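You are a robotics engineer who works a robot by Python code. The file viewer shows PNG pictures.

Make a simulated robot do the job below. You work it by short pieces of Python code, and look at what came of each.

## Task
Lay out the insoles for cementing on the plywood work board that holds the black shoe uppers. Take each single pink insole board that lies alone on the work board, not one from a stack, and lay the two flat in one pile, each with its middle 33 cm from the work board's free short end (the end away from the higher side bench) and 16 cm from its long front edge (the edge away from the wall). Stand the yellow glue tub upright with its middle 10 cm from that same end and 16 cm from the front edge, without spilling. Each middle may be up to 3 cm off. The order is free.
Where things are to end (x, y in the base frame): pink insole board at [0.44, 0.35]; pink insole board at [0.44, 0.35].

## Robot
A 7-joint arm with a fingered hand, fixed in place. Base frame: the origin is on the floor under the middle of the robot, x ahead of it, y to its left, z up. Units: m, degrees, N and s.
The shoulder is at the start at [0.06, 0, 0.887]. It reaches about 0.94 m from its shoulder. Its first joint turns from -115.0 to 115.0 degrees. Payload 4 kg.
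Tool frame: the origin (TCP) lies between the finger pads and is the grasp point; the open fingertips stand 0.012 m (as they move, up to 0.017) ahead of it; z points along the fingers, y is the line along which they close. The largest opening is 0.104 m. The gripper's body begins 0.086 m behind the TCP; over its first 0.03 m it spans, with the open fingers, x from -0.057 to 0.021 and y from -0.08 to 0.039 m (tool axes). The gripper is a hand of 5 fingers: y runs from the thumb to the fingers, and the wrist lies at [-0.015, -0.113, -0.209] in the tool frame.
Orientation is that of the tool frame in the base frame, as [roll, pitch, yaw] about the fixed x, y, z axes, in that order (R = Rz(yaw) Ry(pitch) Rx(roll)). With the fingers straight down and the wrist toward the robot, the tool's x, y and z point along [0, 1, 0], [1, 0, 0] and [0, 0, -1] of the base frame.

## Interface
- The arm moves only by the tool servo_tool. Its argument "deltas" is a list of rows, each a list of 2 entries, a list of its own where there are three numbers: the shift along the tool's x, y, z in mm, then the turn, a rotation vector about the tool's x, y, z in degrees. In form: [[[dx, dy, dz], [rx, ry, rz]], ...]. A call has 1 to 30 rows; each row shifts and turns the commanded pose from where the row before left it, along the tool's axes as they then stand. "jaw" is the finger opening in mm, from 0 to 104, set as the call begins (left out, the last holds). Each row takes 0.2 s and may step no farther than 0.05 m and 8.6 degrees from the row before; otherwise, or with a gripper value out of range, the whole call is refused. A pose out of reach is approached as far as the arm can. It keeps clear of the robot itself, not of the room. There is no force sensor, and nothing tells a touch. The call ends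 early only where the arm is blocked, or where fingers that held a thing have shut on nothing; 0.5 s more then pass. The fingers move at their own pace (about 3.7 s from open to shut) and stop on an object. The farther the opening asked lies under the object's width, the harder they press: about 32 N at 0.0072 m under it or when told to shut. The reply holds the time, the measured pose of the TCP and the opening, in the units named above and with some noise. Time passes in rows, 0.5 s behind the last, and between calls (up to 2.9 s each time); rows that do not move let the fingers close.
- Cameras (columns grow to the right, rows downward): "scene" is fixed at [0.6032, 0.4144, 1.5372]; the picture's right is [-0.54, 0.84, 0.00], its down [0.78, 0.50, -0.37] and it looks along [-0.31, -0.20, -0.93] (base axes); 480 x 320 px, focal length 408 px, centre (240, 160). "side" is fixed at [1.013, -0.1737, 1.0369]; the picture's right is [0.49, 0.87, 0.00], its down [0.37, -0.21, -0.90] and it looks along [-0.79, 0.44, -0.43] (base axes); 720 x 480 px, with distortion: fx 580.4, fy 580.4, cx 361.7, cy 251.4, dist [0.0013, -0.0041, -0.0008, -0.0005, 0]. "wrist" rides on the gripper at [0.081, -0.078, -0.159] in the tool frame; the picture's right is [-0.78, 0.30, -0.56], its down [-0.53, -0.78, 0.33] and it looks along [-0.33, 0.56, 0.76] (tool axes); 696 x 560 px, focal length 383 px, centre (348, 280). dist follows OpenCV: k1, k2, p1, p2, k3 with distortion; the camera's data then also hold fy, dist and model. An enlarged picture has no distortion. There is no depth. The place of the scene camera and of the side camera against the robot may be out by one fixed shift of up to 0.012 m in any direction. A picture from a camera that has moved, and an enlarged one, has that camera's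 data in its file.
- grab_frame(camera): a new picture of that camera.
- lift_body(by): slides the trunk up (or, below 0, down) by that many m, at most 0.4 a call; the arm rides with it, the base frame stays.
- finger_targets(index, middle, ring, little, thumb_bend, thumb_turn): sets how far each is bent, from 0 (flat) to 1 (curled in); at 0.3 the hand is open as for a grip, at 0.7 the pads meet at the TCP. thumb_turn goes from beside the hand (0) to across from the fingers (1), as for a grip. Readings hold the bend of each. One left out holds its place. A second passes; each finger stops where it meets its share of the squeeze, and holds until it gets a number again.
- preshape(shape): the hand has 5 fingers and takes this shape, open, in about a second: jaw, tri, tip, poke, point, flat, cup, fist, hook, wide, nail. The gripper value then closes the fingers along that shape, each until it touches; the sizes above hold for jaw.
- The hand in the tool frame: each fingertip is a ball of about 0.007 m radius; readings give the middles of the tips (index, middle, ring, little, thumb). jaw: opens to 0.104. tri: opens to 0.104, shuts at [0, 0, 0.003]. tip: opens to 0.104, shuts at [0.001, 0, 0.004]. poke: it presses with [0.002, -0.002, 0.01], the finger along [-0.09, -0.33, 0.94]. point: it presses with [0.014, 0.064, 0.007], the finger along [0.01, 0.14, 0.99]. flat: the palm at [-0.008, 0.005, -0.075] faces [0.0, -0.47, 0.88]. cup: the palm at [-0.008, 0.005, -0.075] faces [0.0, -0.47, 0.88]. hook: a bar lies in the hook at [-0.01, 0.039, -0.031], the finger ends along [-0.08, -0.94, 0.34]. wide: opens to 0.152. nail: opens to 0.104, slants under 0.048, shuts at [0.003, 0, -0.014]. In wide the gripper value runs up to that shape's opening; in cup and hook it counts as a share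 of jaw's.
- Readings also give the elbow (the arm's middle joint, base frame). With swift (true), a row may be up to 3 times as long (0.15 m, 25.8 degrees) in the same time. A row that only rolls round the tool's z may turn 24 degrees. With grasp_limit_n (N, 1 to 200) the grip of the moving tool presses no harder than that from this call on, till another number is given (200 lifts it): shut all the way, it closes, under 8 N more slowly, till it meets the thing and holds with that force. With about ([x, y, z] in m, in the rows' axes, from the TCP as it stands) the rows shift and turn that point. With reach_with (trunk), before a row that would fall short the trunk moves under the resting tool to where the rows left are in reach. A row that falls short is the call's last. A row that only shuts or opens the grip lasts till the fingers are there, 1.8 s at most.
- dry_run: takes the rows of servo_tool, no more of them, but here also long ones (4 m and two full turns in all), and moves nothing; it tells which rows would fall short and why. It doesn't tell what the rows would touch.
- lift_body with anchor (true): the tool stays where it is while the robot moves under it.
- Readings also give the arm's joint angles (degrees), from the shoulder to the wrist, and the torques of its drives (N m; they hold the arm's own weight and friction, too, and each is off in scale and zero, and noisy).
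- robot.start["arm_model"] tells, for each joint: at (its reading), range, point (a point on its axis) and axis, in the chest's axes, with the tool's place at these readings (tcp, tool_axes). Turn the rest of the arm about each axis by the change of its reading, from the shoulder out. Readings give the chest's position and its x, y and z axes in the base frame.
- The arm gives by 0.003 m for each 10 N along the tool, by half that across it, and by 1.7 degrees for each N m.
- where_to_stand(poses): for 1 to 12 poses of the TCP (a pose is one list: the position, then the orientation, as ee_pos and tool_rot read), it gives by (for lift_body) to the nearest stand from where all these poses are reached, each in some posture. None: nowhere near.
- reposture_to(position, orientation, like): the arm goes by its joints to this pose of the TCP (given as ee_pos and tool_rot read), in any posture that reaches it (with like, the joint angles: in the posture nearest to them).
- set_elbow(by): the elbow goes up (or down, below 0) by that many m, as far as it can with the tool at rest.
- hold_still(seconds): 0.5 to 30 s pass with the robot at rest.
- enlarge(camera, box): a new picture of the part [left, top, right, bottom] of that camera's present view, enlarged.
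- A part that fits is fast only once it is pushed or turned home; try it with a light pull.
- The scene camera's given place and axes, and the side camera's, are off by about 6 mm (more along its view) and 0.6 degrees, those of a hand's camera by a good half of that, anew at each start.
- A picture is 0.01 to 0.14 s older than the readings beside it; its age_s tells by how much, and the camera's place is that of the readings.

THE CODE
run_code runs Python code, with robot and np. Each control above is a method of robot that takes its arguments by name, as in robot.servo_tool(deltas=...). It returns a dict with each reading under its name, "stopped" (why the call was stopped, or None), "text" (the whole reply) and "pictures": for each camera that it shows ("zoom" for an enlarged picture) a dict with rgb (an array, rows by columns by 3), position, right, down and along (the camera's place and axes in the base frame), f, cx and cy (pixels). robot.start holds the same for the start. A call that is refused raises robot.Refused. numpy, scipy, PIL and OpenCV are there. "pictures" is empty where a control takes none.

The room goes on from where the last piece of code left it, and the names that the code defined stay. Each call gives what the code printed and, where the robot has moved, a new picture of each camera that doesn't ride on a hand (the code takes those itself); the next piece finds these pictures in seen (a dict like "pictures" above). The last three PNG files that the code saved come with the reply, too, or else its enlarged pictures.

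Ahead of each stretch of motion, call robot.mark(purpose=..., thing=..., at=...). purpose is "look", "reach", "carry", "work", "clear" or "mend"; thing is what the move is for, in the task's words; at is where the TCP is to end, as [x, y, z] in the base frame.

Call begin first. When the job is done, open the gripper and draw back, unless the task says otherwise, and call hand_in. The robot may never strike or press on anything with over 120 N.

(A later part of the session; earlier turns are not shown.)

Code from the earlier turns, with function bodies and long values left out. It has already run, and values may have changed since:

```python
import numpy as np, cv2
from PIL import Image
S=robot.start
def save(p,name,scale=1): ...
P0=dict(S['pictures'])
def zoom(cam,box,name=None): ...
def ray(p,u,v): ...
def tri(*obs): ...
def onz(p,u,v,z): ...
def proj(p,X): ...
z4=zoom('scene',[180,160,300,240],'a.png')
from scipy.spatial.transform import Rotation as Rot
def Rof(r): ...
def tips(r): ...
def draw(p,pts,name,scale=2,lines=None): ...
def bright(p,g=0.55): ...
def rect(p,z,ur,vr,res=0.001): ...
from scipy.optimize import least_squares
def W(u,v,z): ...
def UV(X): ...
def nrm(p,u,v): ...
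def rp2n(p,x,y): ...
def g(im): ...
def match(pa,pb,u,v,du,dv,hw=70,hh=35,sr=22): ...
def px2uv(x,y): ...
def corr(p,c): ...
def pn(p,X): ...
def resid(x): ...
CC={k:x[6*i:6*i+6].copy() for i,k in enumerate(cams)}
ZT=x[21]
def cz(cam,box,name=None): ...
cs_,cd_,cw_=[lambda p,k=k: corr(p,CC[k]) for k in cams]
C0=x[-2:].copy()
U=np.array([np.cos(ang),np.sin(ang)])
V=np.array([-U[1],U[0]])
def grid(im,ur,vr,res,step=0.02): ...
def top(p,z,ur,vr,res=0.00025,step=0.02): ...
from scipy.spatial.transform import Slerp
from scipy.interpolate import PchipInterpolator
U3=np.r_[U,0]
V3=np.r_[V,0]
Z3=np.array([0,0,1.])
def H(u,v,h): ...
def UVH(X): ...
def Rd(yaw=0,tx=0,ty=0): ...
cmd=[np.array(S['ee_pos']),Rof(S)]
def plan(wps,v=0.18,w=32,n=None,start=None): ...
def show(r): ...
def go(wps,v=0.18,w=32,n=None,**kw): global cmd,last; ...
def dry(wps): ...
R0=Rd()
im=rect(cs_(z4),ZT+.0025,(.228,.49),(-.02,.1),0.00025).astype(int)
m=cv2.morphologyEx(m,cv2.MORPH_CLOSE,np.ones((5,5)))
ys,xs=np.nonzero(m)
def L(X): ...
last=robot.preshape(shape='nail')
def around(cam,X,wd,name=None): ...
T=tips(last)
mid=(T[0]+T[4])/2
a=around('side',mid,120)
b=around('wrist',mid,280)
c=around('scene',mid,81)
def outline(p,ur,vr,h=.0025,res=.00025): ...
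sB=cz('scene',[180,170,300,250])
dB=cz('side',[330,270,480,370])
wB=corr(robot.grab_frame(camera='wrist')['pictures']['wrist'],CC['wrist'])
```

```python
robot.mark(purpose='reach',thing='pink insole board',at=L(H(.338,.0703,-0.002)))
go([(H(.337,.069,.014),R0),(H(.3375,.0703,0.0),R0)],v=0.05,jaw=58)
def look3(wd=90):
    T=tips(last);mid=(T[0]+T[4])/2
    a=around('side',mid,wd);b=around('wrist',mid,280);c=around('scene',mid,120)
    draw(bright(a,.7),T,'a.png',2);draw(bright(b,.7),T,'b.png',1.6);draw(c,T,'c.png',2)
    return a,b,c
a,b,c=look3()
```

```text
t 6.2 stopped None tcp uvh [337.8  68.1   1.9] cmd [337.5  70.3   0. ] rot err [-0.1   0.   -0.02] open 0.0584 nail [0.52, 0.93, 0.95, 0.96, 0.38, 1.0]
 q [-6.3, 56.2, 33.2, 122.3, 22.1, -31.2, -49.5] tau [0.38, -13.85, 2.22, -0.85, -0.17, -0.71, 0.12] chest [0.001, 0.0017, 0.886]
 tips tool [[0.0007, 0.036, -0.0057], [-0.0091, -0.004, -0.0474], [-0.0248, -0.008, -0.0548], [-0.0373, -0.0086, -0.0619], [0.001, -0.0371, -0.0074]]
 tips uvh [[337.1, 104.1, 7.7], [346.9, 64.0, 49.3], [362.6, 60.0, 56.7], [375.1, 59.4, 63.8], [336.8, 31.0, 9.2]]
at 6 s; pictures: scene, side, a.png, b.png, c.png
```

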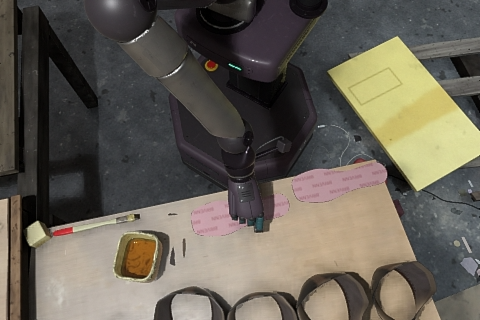

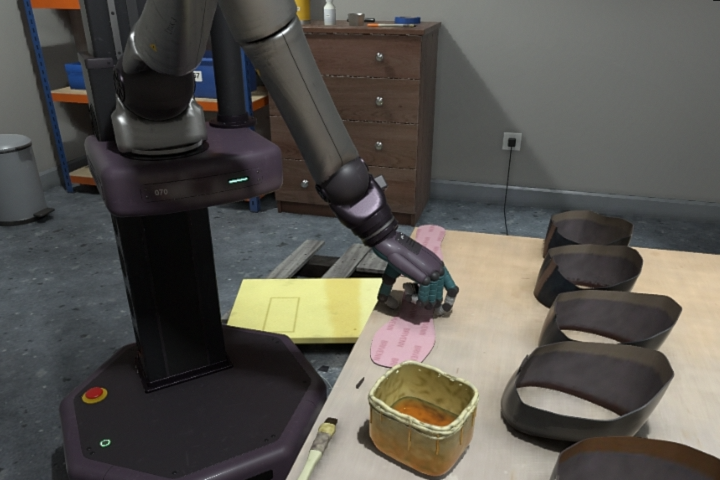

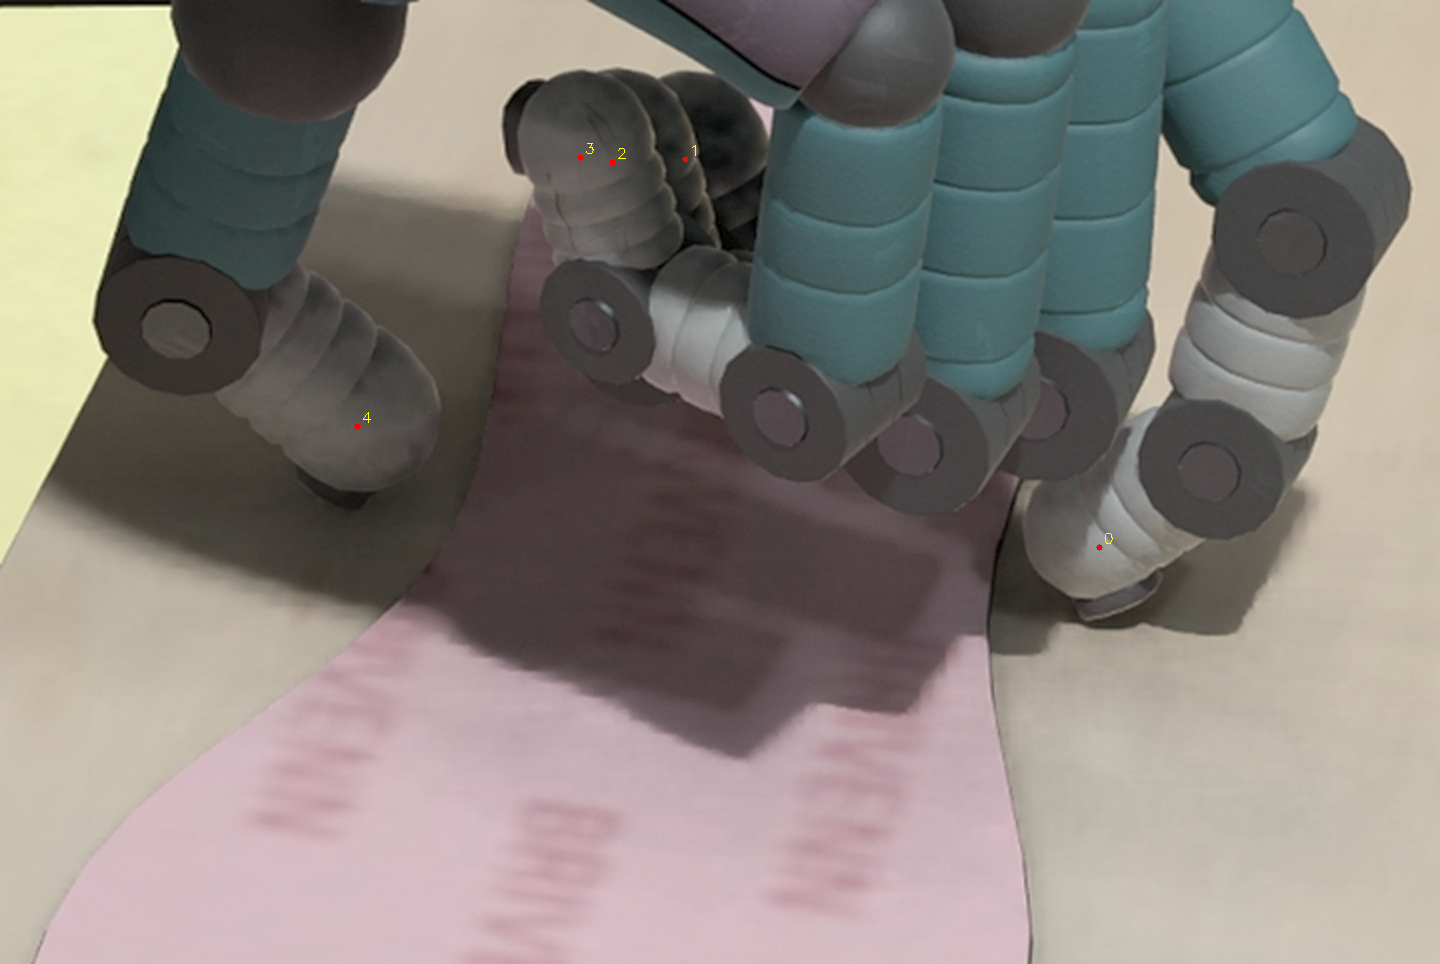

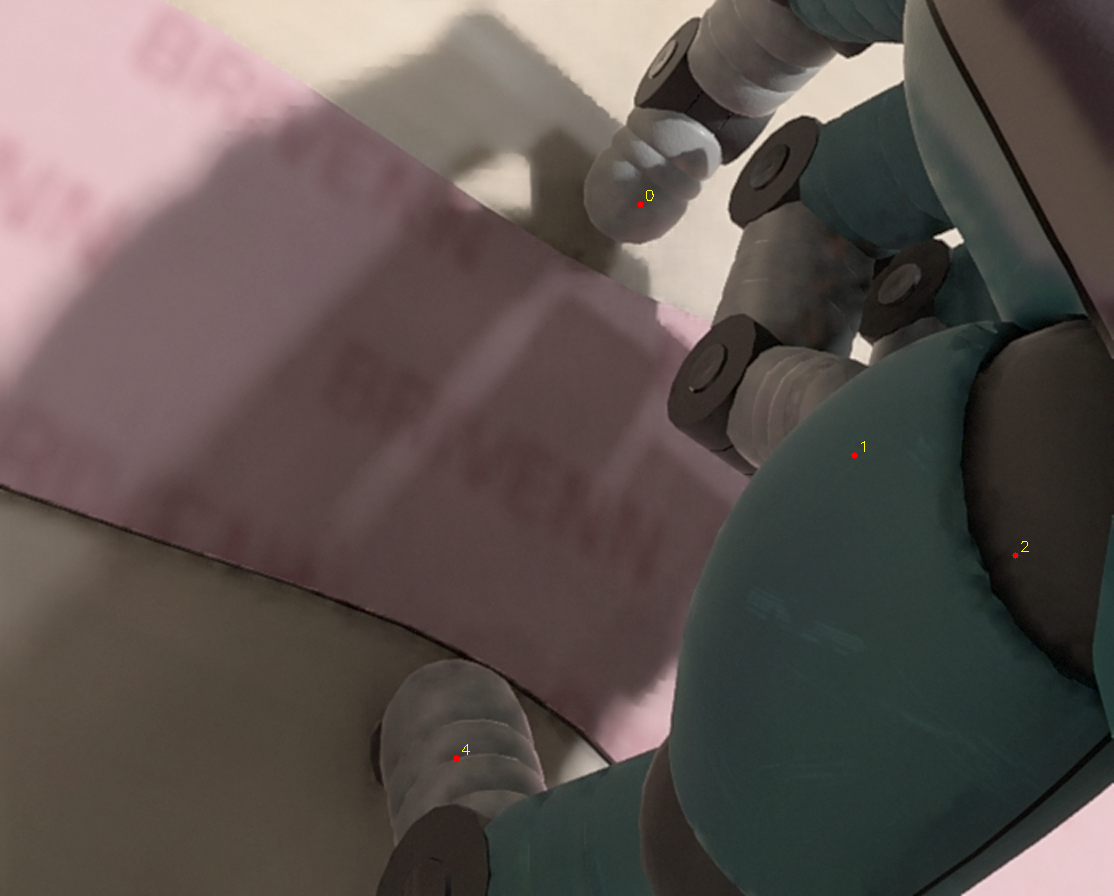

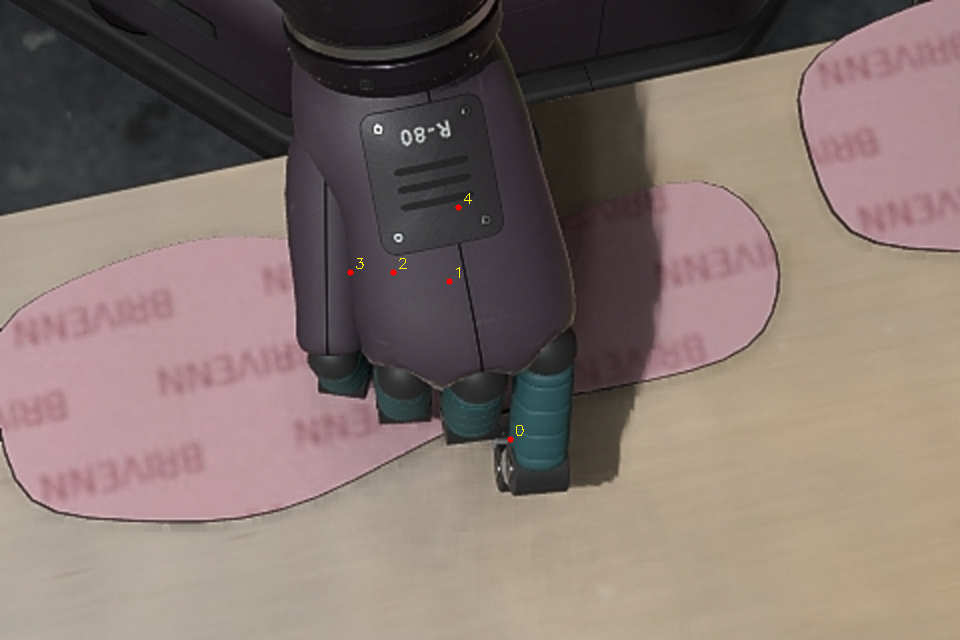

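```python
go([(H(.3375,.0695,-0.0055),R0)],n=2,jaw=48)
last=robot.servo_tool(deltas=[[[0,0,0],[0,0,0]]],jaw=0,grasp_limit_n=6); show(last)
a,b,c=look3()
```

```text
t 7.1 stopped stopped in row 2: the held thing left the tool; the commanded pose is now the measured one tcp uvh [337.9  67.4  -6.1] cmd [337.5  69.5  -5.5] rot err [-0.1   0.   -0.02] open 0.0401 nail [0.67, 0.94, 0.96, 0.97, 0.41, 1.0]
 q [-6.1, 57.6, 33.0, 122.1, 21.0, -32.2, -49.2] tau [0.32, -15.32, 3.81, -0.79, -0.16, -0.5, 0.18] chest [0.0011, 0.0017, 0.8858]
 tips tool [[0.0021, 0.0251, -0.0136], [-0.0094, -0.004, -0.0493], [-0.0247, -0.0071, -0.0561], [-0.0356, -0.0084, -0.063], [0.0018, -0.026, -0.0146]]
 tips uvh [[335.8, 92.5, 7.5], [347.3, 63.3, 43.2], [362.6, 60.2, 50.0], [373.5, 58.9, 56.9], [336.1, 41.4, 8.5]]
t 9.6 stopped None tcp uvh [337.4  68.1  -4.6] cmd [337.5  69.5  -5.5] rot err [-0.1   0.1  -0.02] open 0.0 nail [0.76, 0.93, 0.95, 0.96, 0.51, 1.0]
 q [-6.1, 57.5, 33.1, 122.2, 21.0, -32.2, -49.2] tau [0.14, -15.12, 3.5, -1.02, -0.25, -0.61, 0.14] chest [0.001, 0.0017, 0.8859]
 tips tool [[0.004, 0.0038, -0.0131], [-0.0093, -0.0036, -0.0478], [-0.0249, -0.0069, -0.0546], [-0.0365, -0.0092, -0.062], [0.0029, -0.0066, -0.0138]]
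 tips uvh [[333.4, 71.8, 8.5], [346.8, 64.4, 43.2], [362.4, 61.1, 49.9], [374.0, 58.8, 57.3], [334.5, 61.4, 9.2]]
at 10 s; pictures: scene, side, a.png, b.png, c.png
```

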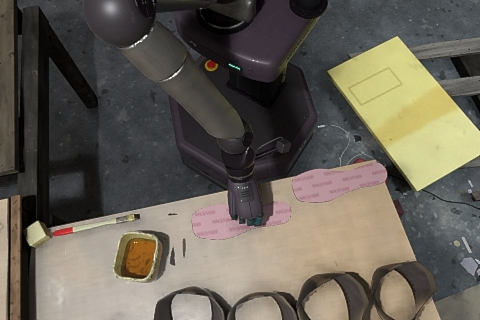

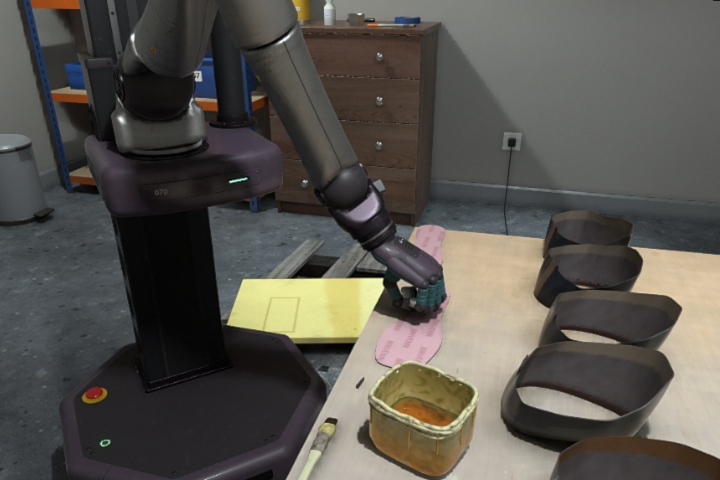

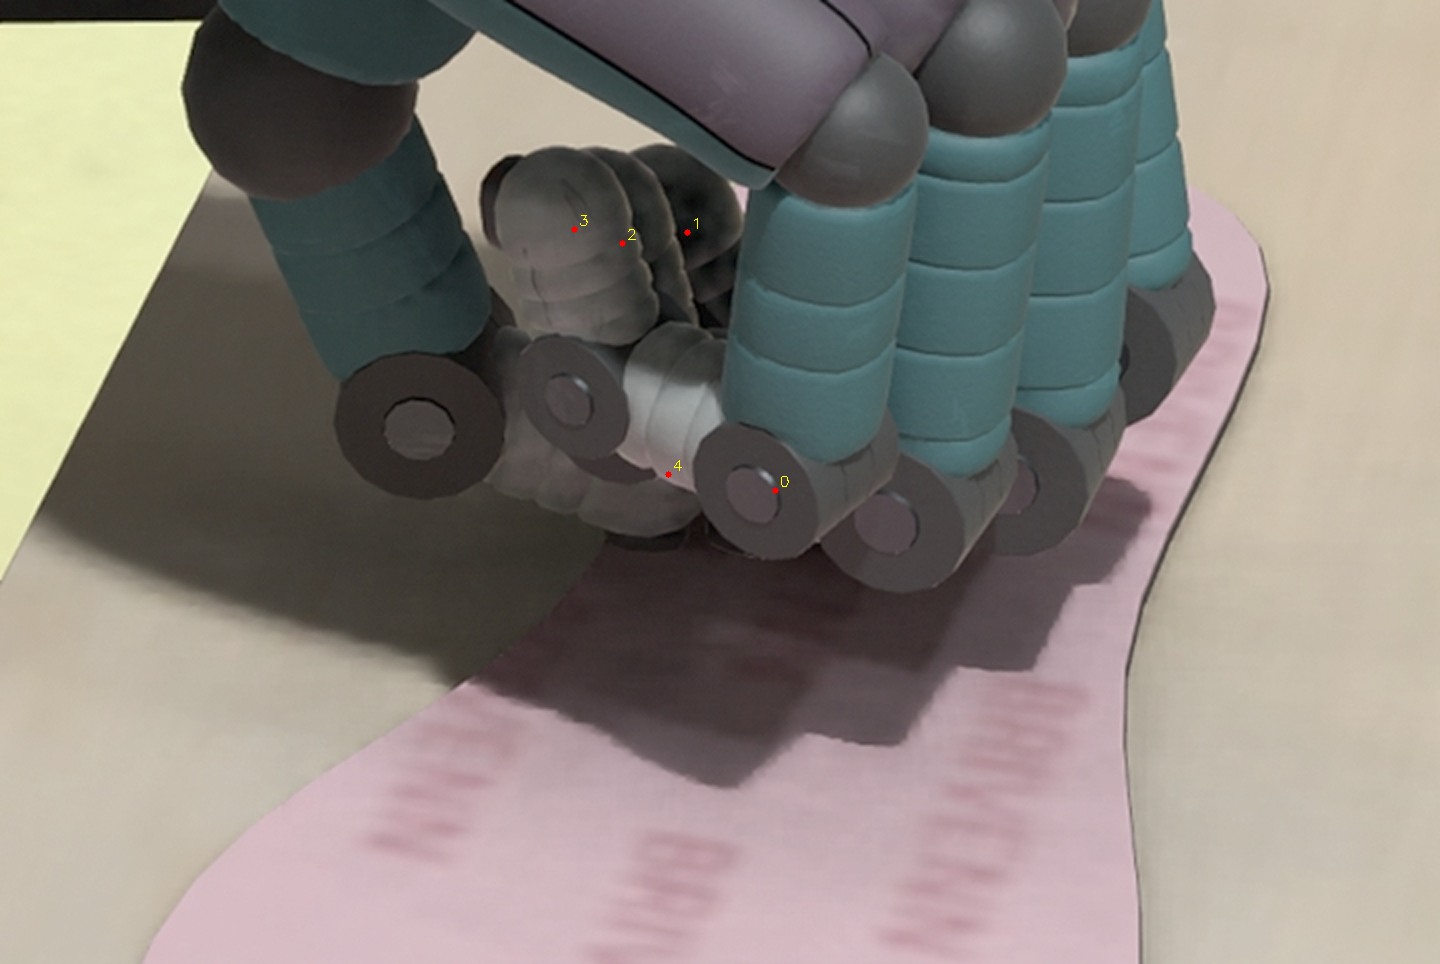

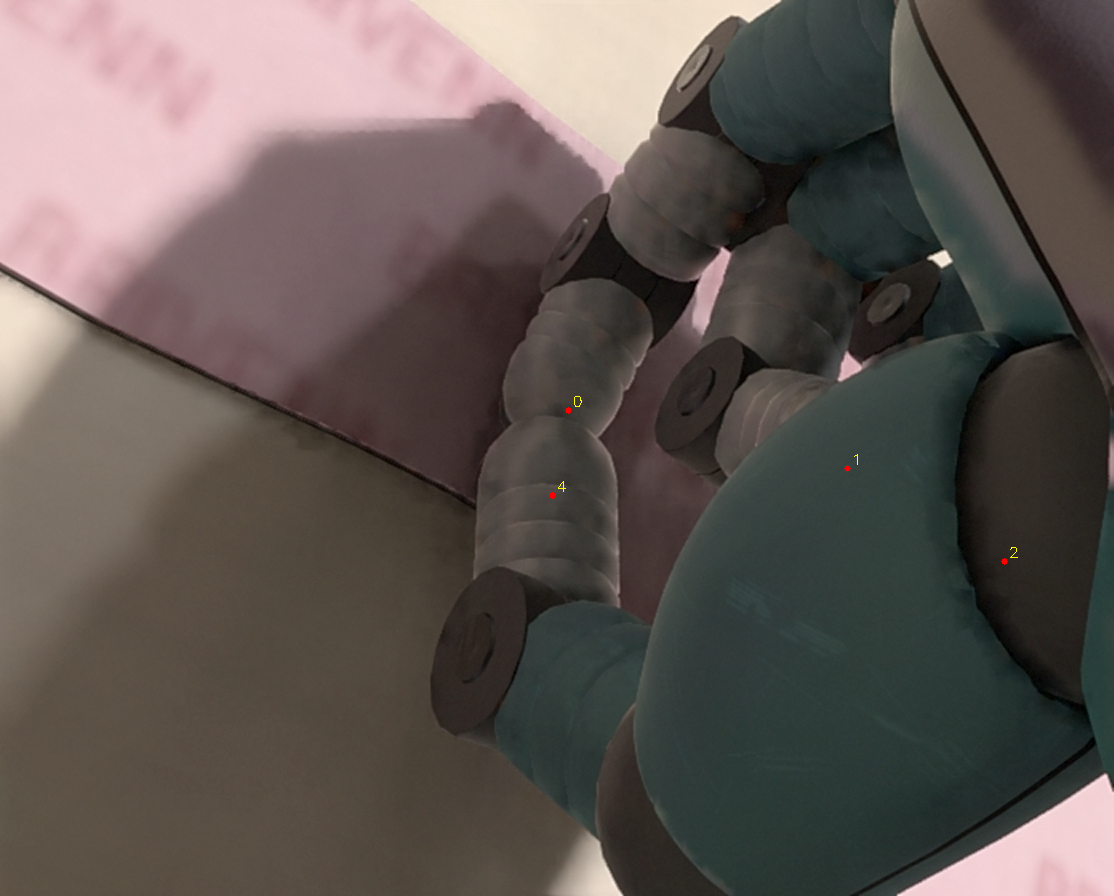

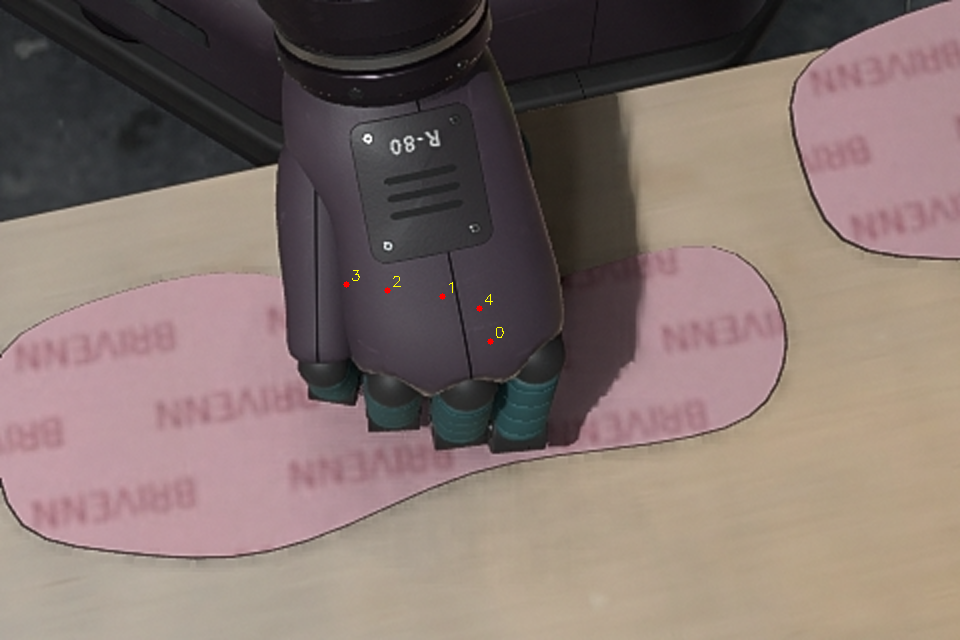

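```python
RES=0.00025
def chroma(im):
    im=im.astype(np.float32)+2
    return (im[...,0]+im[...,2]*1.2-2.2*im[...,1])/(im.sum(-1))
from scipy.ndimage import map_coordinates, gaussian_filter
# template outline from the start picture, about the bounding-box middle
ur_=(.228,.49);vr_=(-.02,.1)
ch=gaussian_filter(chroma(rect(cs_(z4),ZT+.0025,ur_,vr_,RES)),2)
print(ch[240,600],ch[20,600],ch[470,300])
m=(ch>0.035).astype(np.uint8); m=cv2.morphologyEx(m,cv2.MORPH_OPEN,np.ones((15,15)))
gray=rect(cs_(z4),ZT+.0025,ur_,vr_,RES).mean(-1); m&=(gray>80).astype(np.uint8)
cn=max(cv2.findContours(m,cv2.RETR_EXTERNAL,cv2.CHAIN_APPROX_NONE)[0],key=cv2.contourArea)[:,0].astype(float)
O=np.c_[ur_[0]+cn[:,0]*RES,vr_[1]-cn[:,1]*RES]
from scipy.ndimage import gaussian_filter1d
O=gaussian_filter1d(O,10,axis=0,mode='wrap')[::8]
Tn=np.roll(O,-1,0)-np.roll(O,1,0);N=np.c_[Tn[:,1],-Tn[:,0]];N/=np.linalg.norm(N,axis=1)[:,None]
mid0=(O.min(0)+O.max(0))/2; O=O-mid0
if (N*O).sum()<0:N=-N
O=O+N*0.0005
print(mid0,O.max(0)-O.min(0),len(O))
def R2(t): t=np.radians(t);return np.array([[np.cos(t),-np.sin(t)],[np.sin(t),np.cos(t)]])
def pose3(q,h=.0025):
    P=O@R2(q[2]).T+np.array(q[:2]); return np.array([H(a,b,h) for a,b in P])
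def fit(p,q0,h=.0025):
    ch=gaussian_filter(chroma(np.asarray(p['rgb'])),1); gr=np.asarray(p['rgb']).mean(-1); q=np.array(q0,float)
    for rng in (.012,.006,.003,.003):
        P=O@R2(q[2]).T+q[:2];Nn=N@R2(q[2]).T;s=np.arange(-rng,rng,.0002)
        G=P[:,None]+s[None,:,None]*Nn[:,None]
        X=np.dstack([C0[0]+G[...,0]*U[0]+G[...,1]*V[0],C0[1]+G[...,0]*U[1]+G[...,1]*V[1],np.full(G.shape[:2],ZT+h)])
        px=proj(p,X)-.5; val=map_coordinates(ch,[px[...,1],px[...,0]],order=1,cval=np.nan)
        d=-np.gradient(gaussian_filter1d(val,3,axis=1),axis=1); d=np.nan_to_num(d)
        k=d.argmax(1);ok=(val[:,2]>0.04)&(val[:,-3]<0.015)
        off=s[k][ok];J=np.c_[Nn[ok],(P[ok]-q[:2])[:,0]*Nn[ok][:,1]-(P[ok]-q[:2])[:,1]*Nn[ok][:,0],np.ones(ok.sum())]
        so=least_squares(lambda y:J@y-off,np.zeros(4),loss='cauchy',f_scale=rng/6)
        q+=[so.x[0],so.x[1],np.degrees(so.x[2])]
    return q,int(ok.sum()),round(float(np.median(abs(so.fun))*1000),2),round(so.x[3]*1000,2)
sB=cz('scene',[180,170,300,250]); dB=cz('side',[330,270,480,370])
wB=corr(robot.grab_frame(camera='wrist')['pictures']['wrist'],CC['wrist'])
for p in (sB,dB,wB): print(fit(p,[.364,.079,-5]))
# tip heights from side+wrist rays
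for nm,(xs,ys),(xw,yw) in [('thumb',(655,460),(547,482))]:
    print(nm,UVH(tri((a,xs/2,ys/2),(b,xw/1.6,yw/1.6))[0]))
# hinge centres seen from side: little PIP
qB=fit(sB,[.364,.079,-5])[0]
draw(sB,[],'a.png',2,[pose3(qB)]);draw(wB,[],'b.png',2,[pose3(qB),pose3([.1055,.037,0])]);draw(dB,[],'c.png',1.5,[pose3(qB)])
```

```text
0.11431692 -0.01225956 0.11184922
[0.3544 0.0376] [0.242  0.0886] 307
(array([ 0.3657,  0.078 , -3.5066]), 264, 0.19, np.float64(-0.19))
(array([ 0.366 ,  0.0779, -3.5965]), 220, 0.14, np.float64(-0.26))
(array([ 0.3634,  0.0804, -2.9325]), 164, 0.14, np.float64(-0.45))
thumb [0.3331 0.0609 0.0102]
at 10 s; pictures: a.png, b.png, c.png
```

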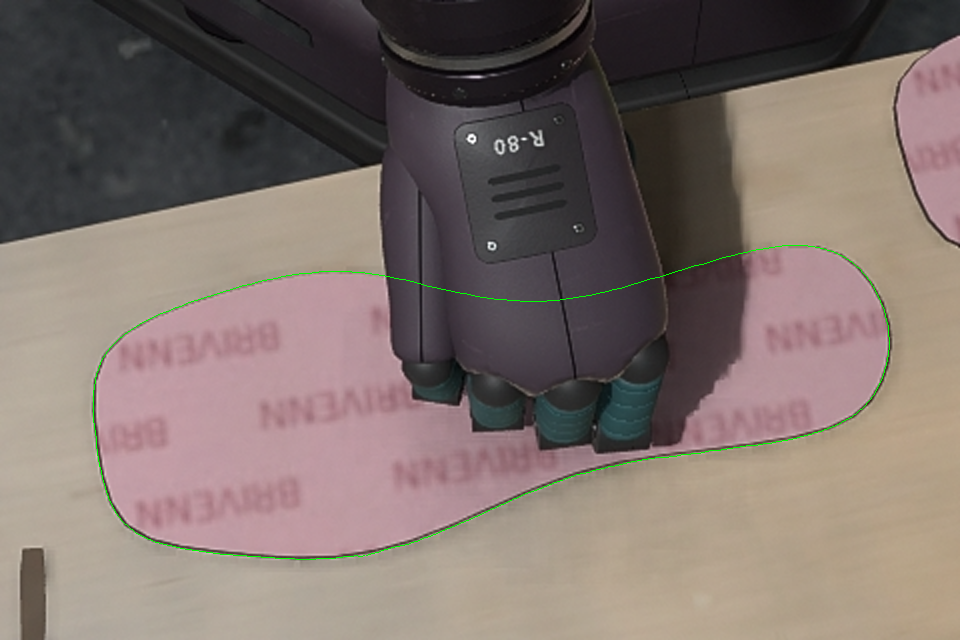

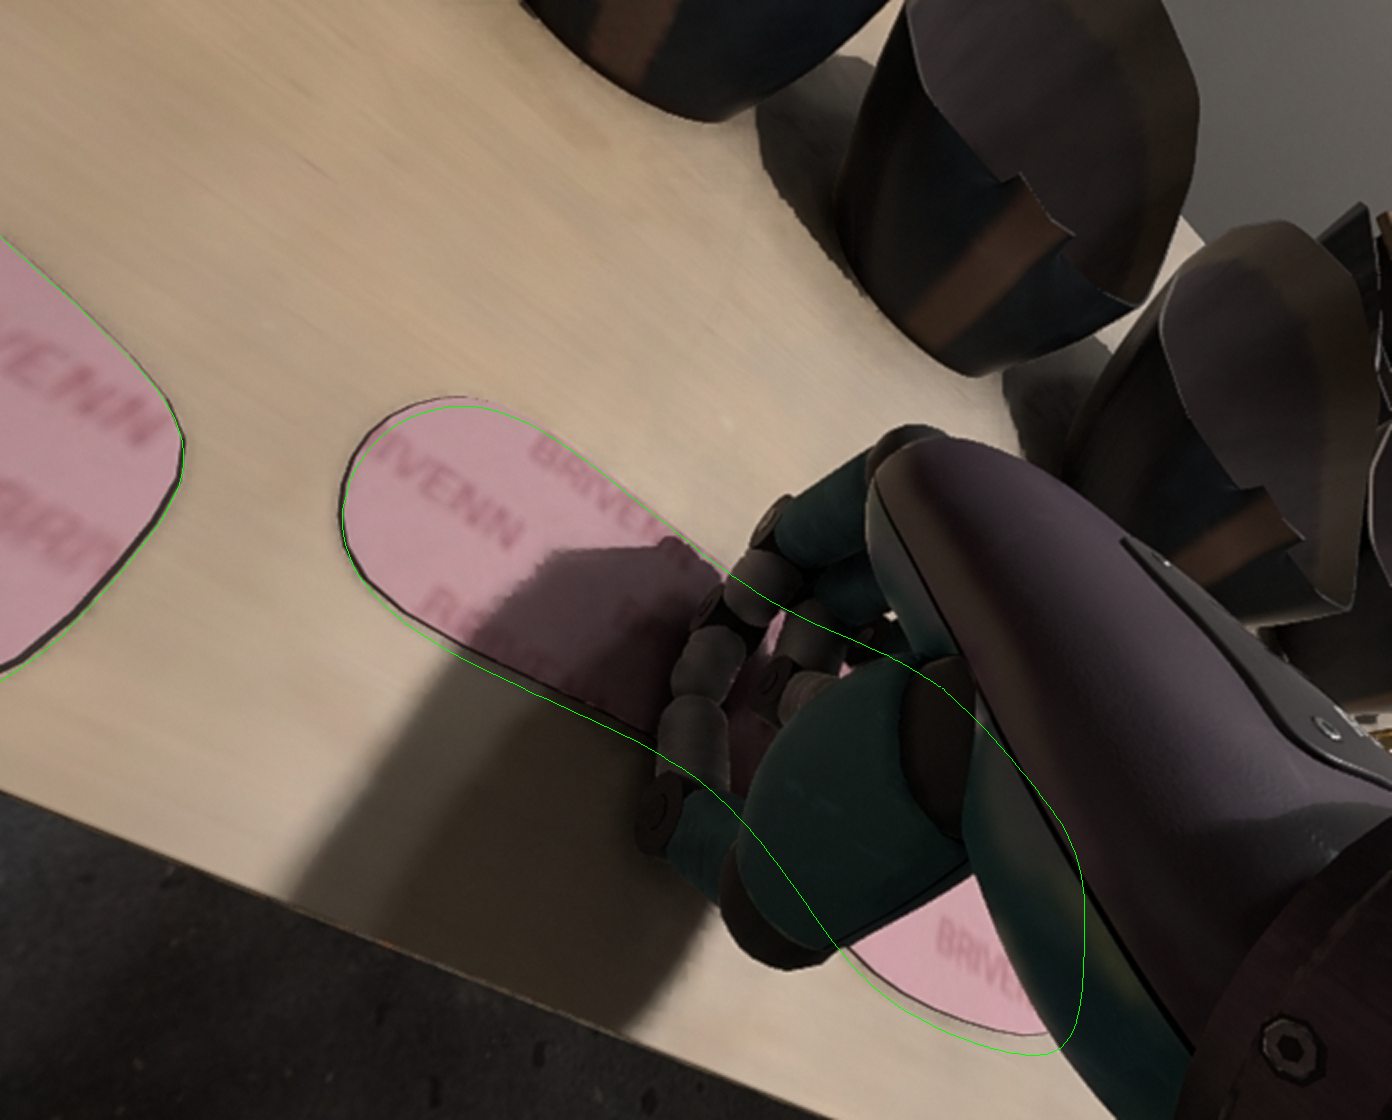

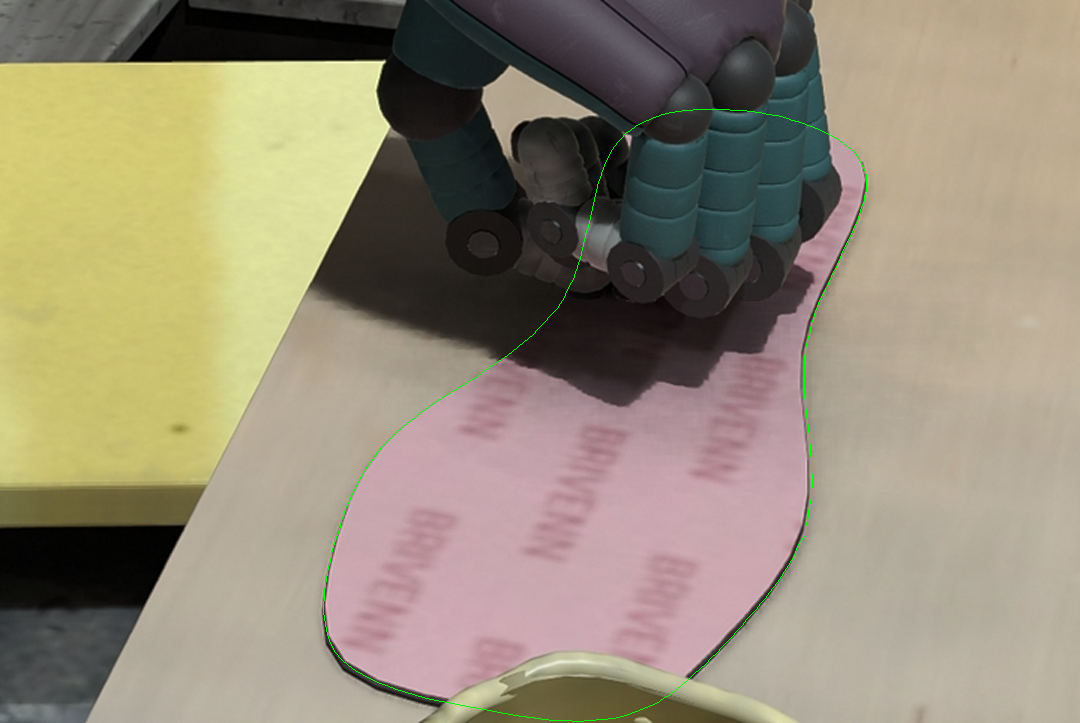

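```python
for i in range(3):
    r=robot.grab_frame(camera='wrist'); print(r['pictures']['wrist']['position'],r.get('ee_pos'))
cmd=[H(.3376,.0678,-.0054),R0]
Rb=Rd(-3.0)
robot.mark(purpose='mend',thing='pink insole board',at=L(H(.338,.0835,-0.008)))
go([(H(.3378,.073,.002),Rd(-1)),(H(.338,.0835,.004),Rb)],n=10,jaw=53)
a,b,c=look3()
```

```text
[0.2707 0.2842 0.7148] None
[0.2707 0.2842 0.7148] None
[0.2707 0.2842 0.7148] None
t 11.9 stopped None tcp uvh [339.1  80.7   4.3] cmd [338.   83.5   4. ] rot err [ 0.2   0.1  -0.22] open 0.0536 nail [0.56, 0.93, 0.95, 0.96, 0.38, 1.0]
 q [-8.9, 55.3, 32.2, 120.3, 26.4, -30.6, -49.0] tau [-0.57, -16.11, 2.78, -2.03, -0.1, -0.74, 0.2] chest [0.0011, 0.0019, 0.8859]
 tips tool [[0.0001, 0.0336, -0.0097], [-0.0093, -0.0036, -0.0478], [-0.0249, -0.0072, -0.0555], [-0.0364, -0.0078, -0.0623], [-0.0001, -0.0355, -0.0107]]
 tips uvh [[340.7, 114.3, 13.9], [348.3, 76.8, 52.1], [363.8, 72.5, 59.8], [375.2, 71.3, 66.6], [337.5, 45.2, 15.1]]
at 12 s; pictures: scene, side, a.png, b.png, c.png
```

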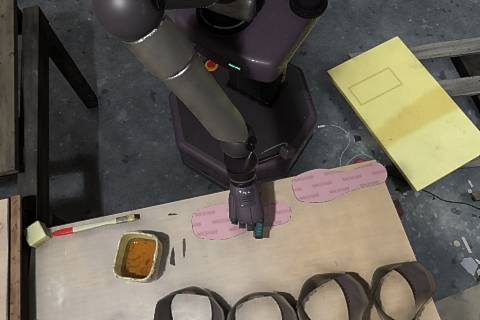

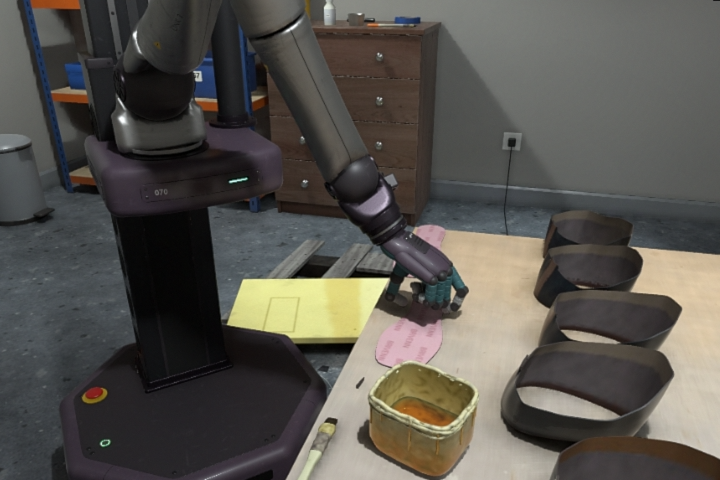

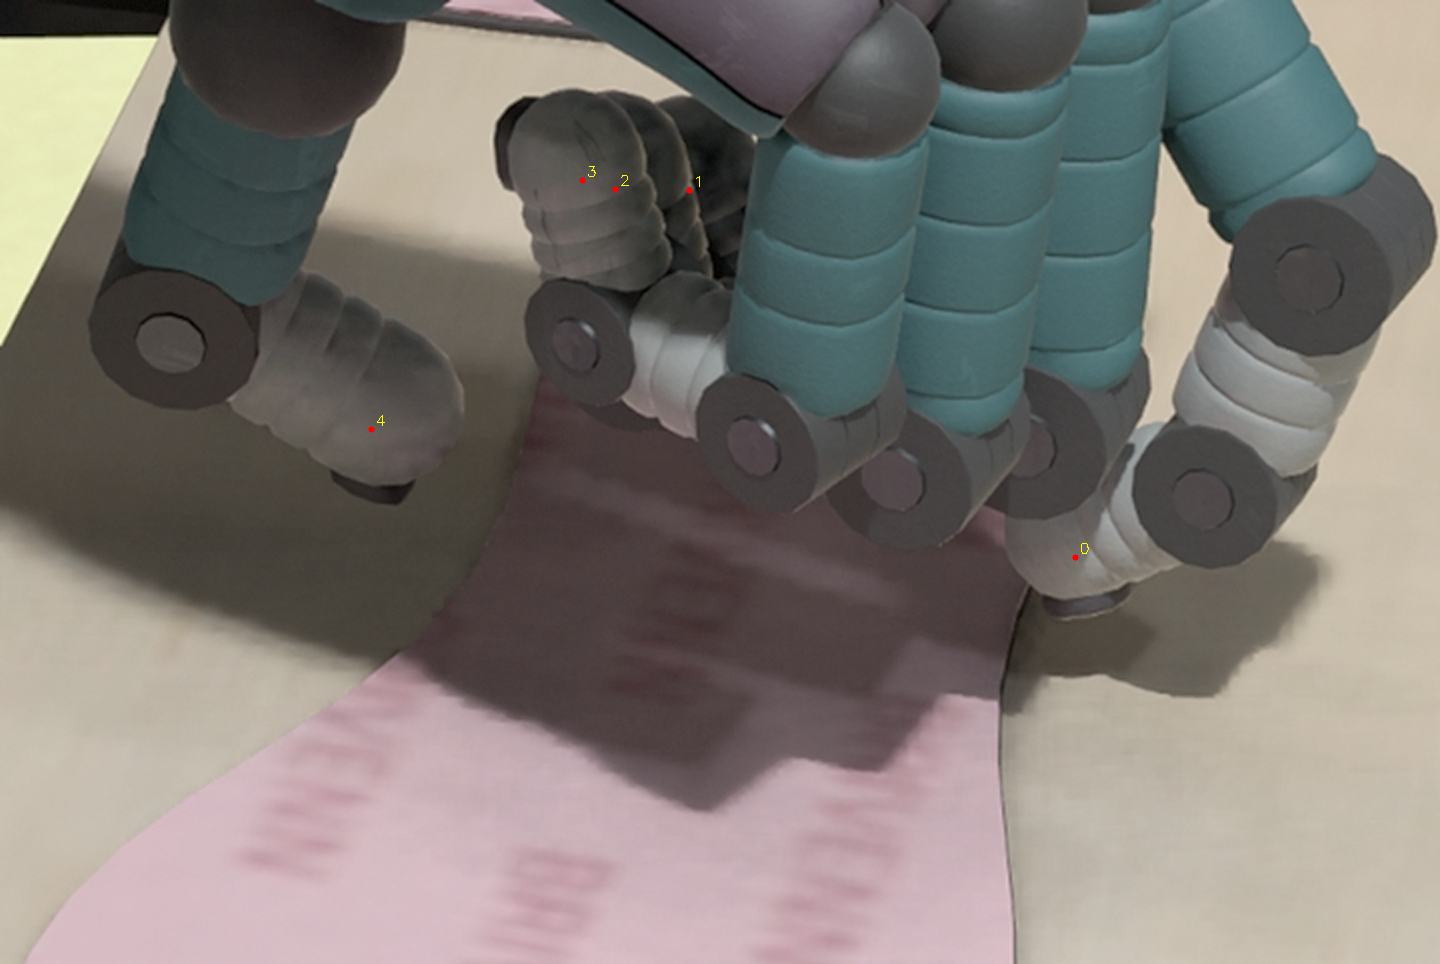

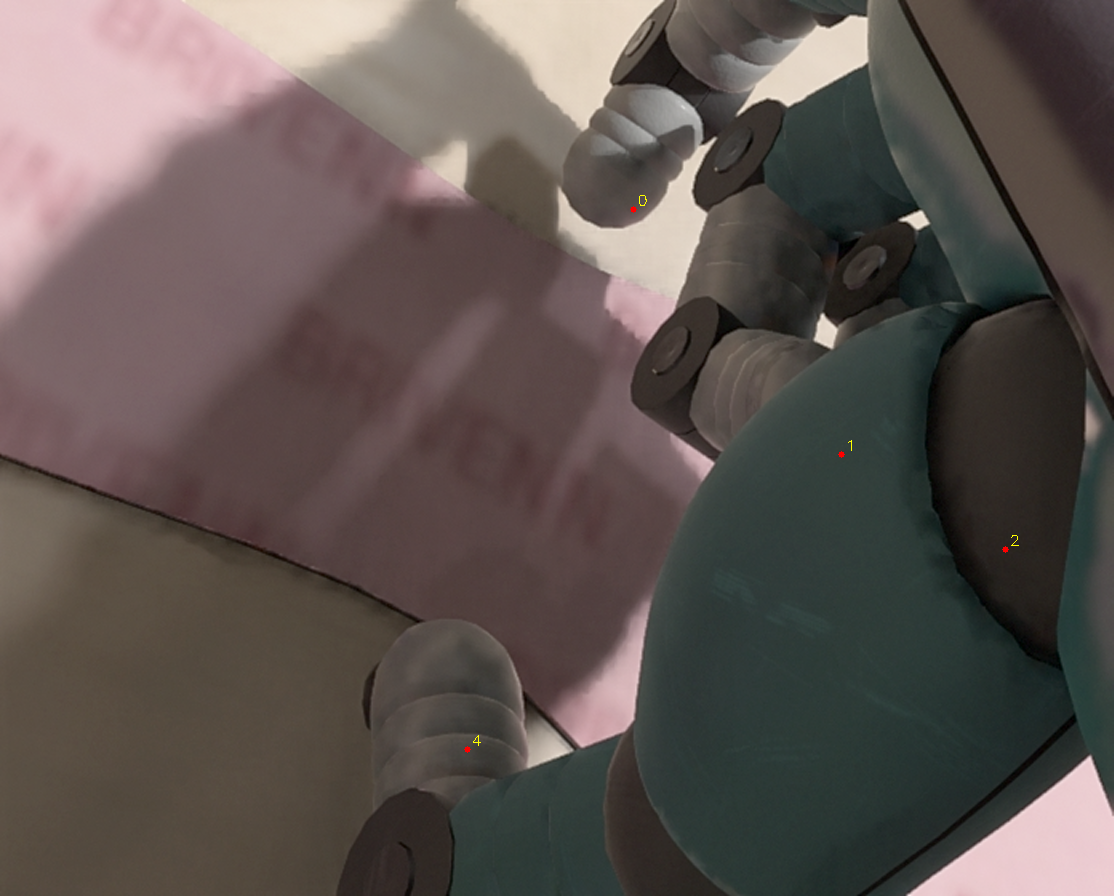

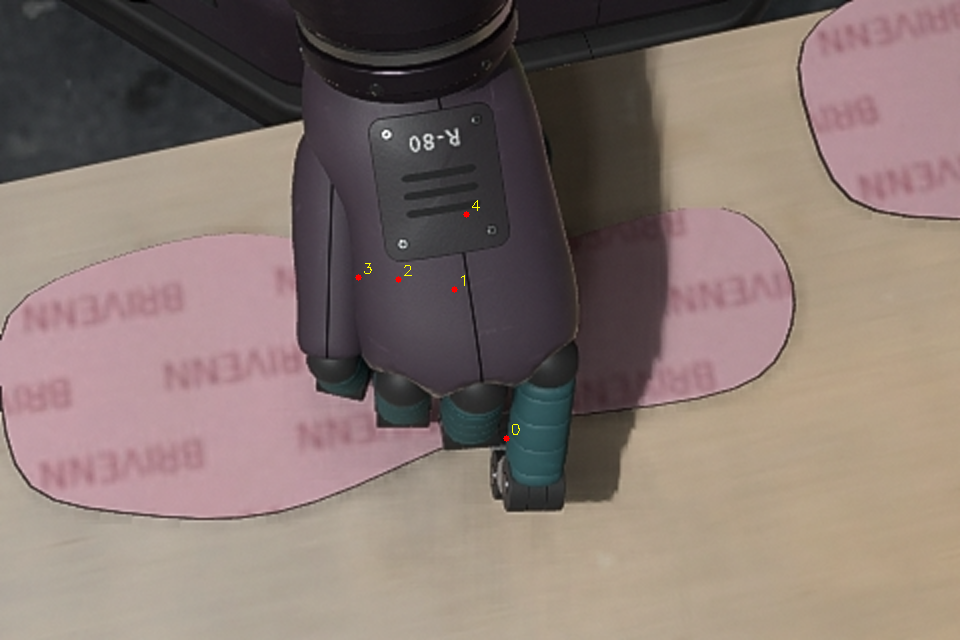

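```python
go([(H(.3375,.0855,-0.0075),Rb)],n=4)
a,b,c=look3()
```

```text
t 13.0 stopped None tcp uvh [338.2  85.1  -3.3] cmd [337.5  85.5  -7.5] rot err [ 0.2  -0.   -0.22] open 0.0525 nail [0.57, 0.93, 0.95, 0.96, 0.38, 1.0]
 q [-9.3, 56.9, 31.8, 119.2, 25.7, -31.1, -48.9] tau [-0.75, -13.13, 1.54, -1.51, -0.05, -0.35, 0.09] chest [0.0005, 0.0014, 0.8861]
 tips tool [[0.0005, 0.0318, -0.0105], [-0.0093, -0.0036, -0.0478], [-0.0249, -0.0072, -0.0555], [-0.0364, -0.0078, -0.0623], [-0.0001, -0.0355, -0.0107]]
 tips uvh [[339.2, 116.9, 7.1], [347.3, 81.2, 44.5], [362.7, 76.9, 52.2], [374.2, 75.8, 59.0], [336.6, 49.7, 7.5]]
at 13 s; pictures: scene, side, a.png, b.png, c.png
```

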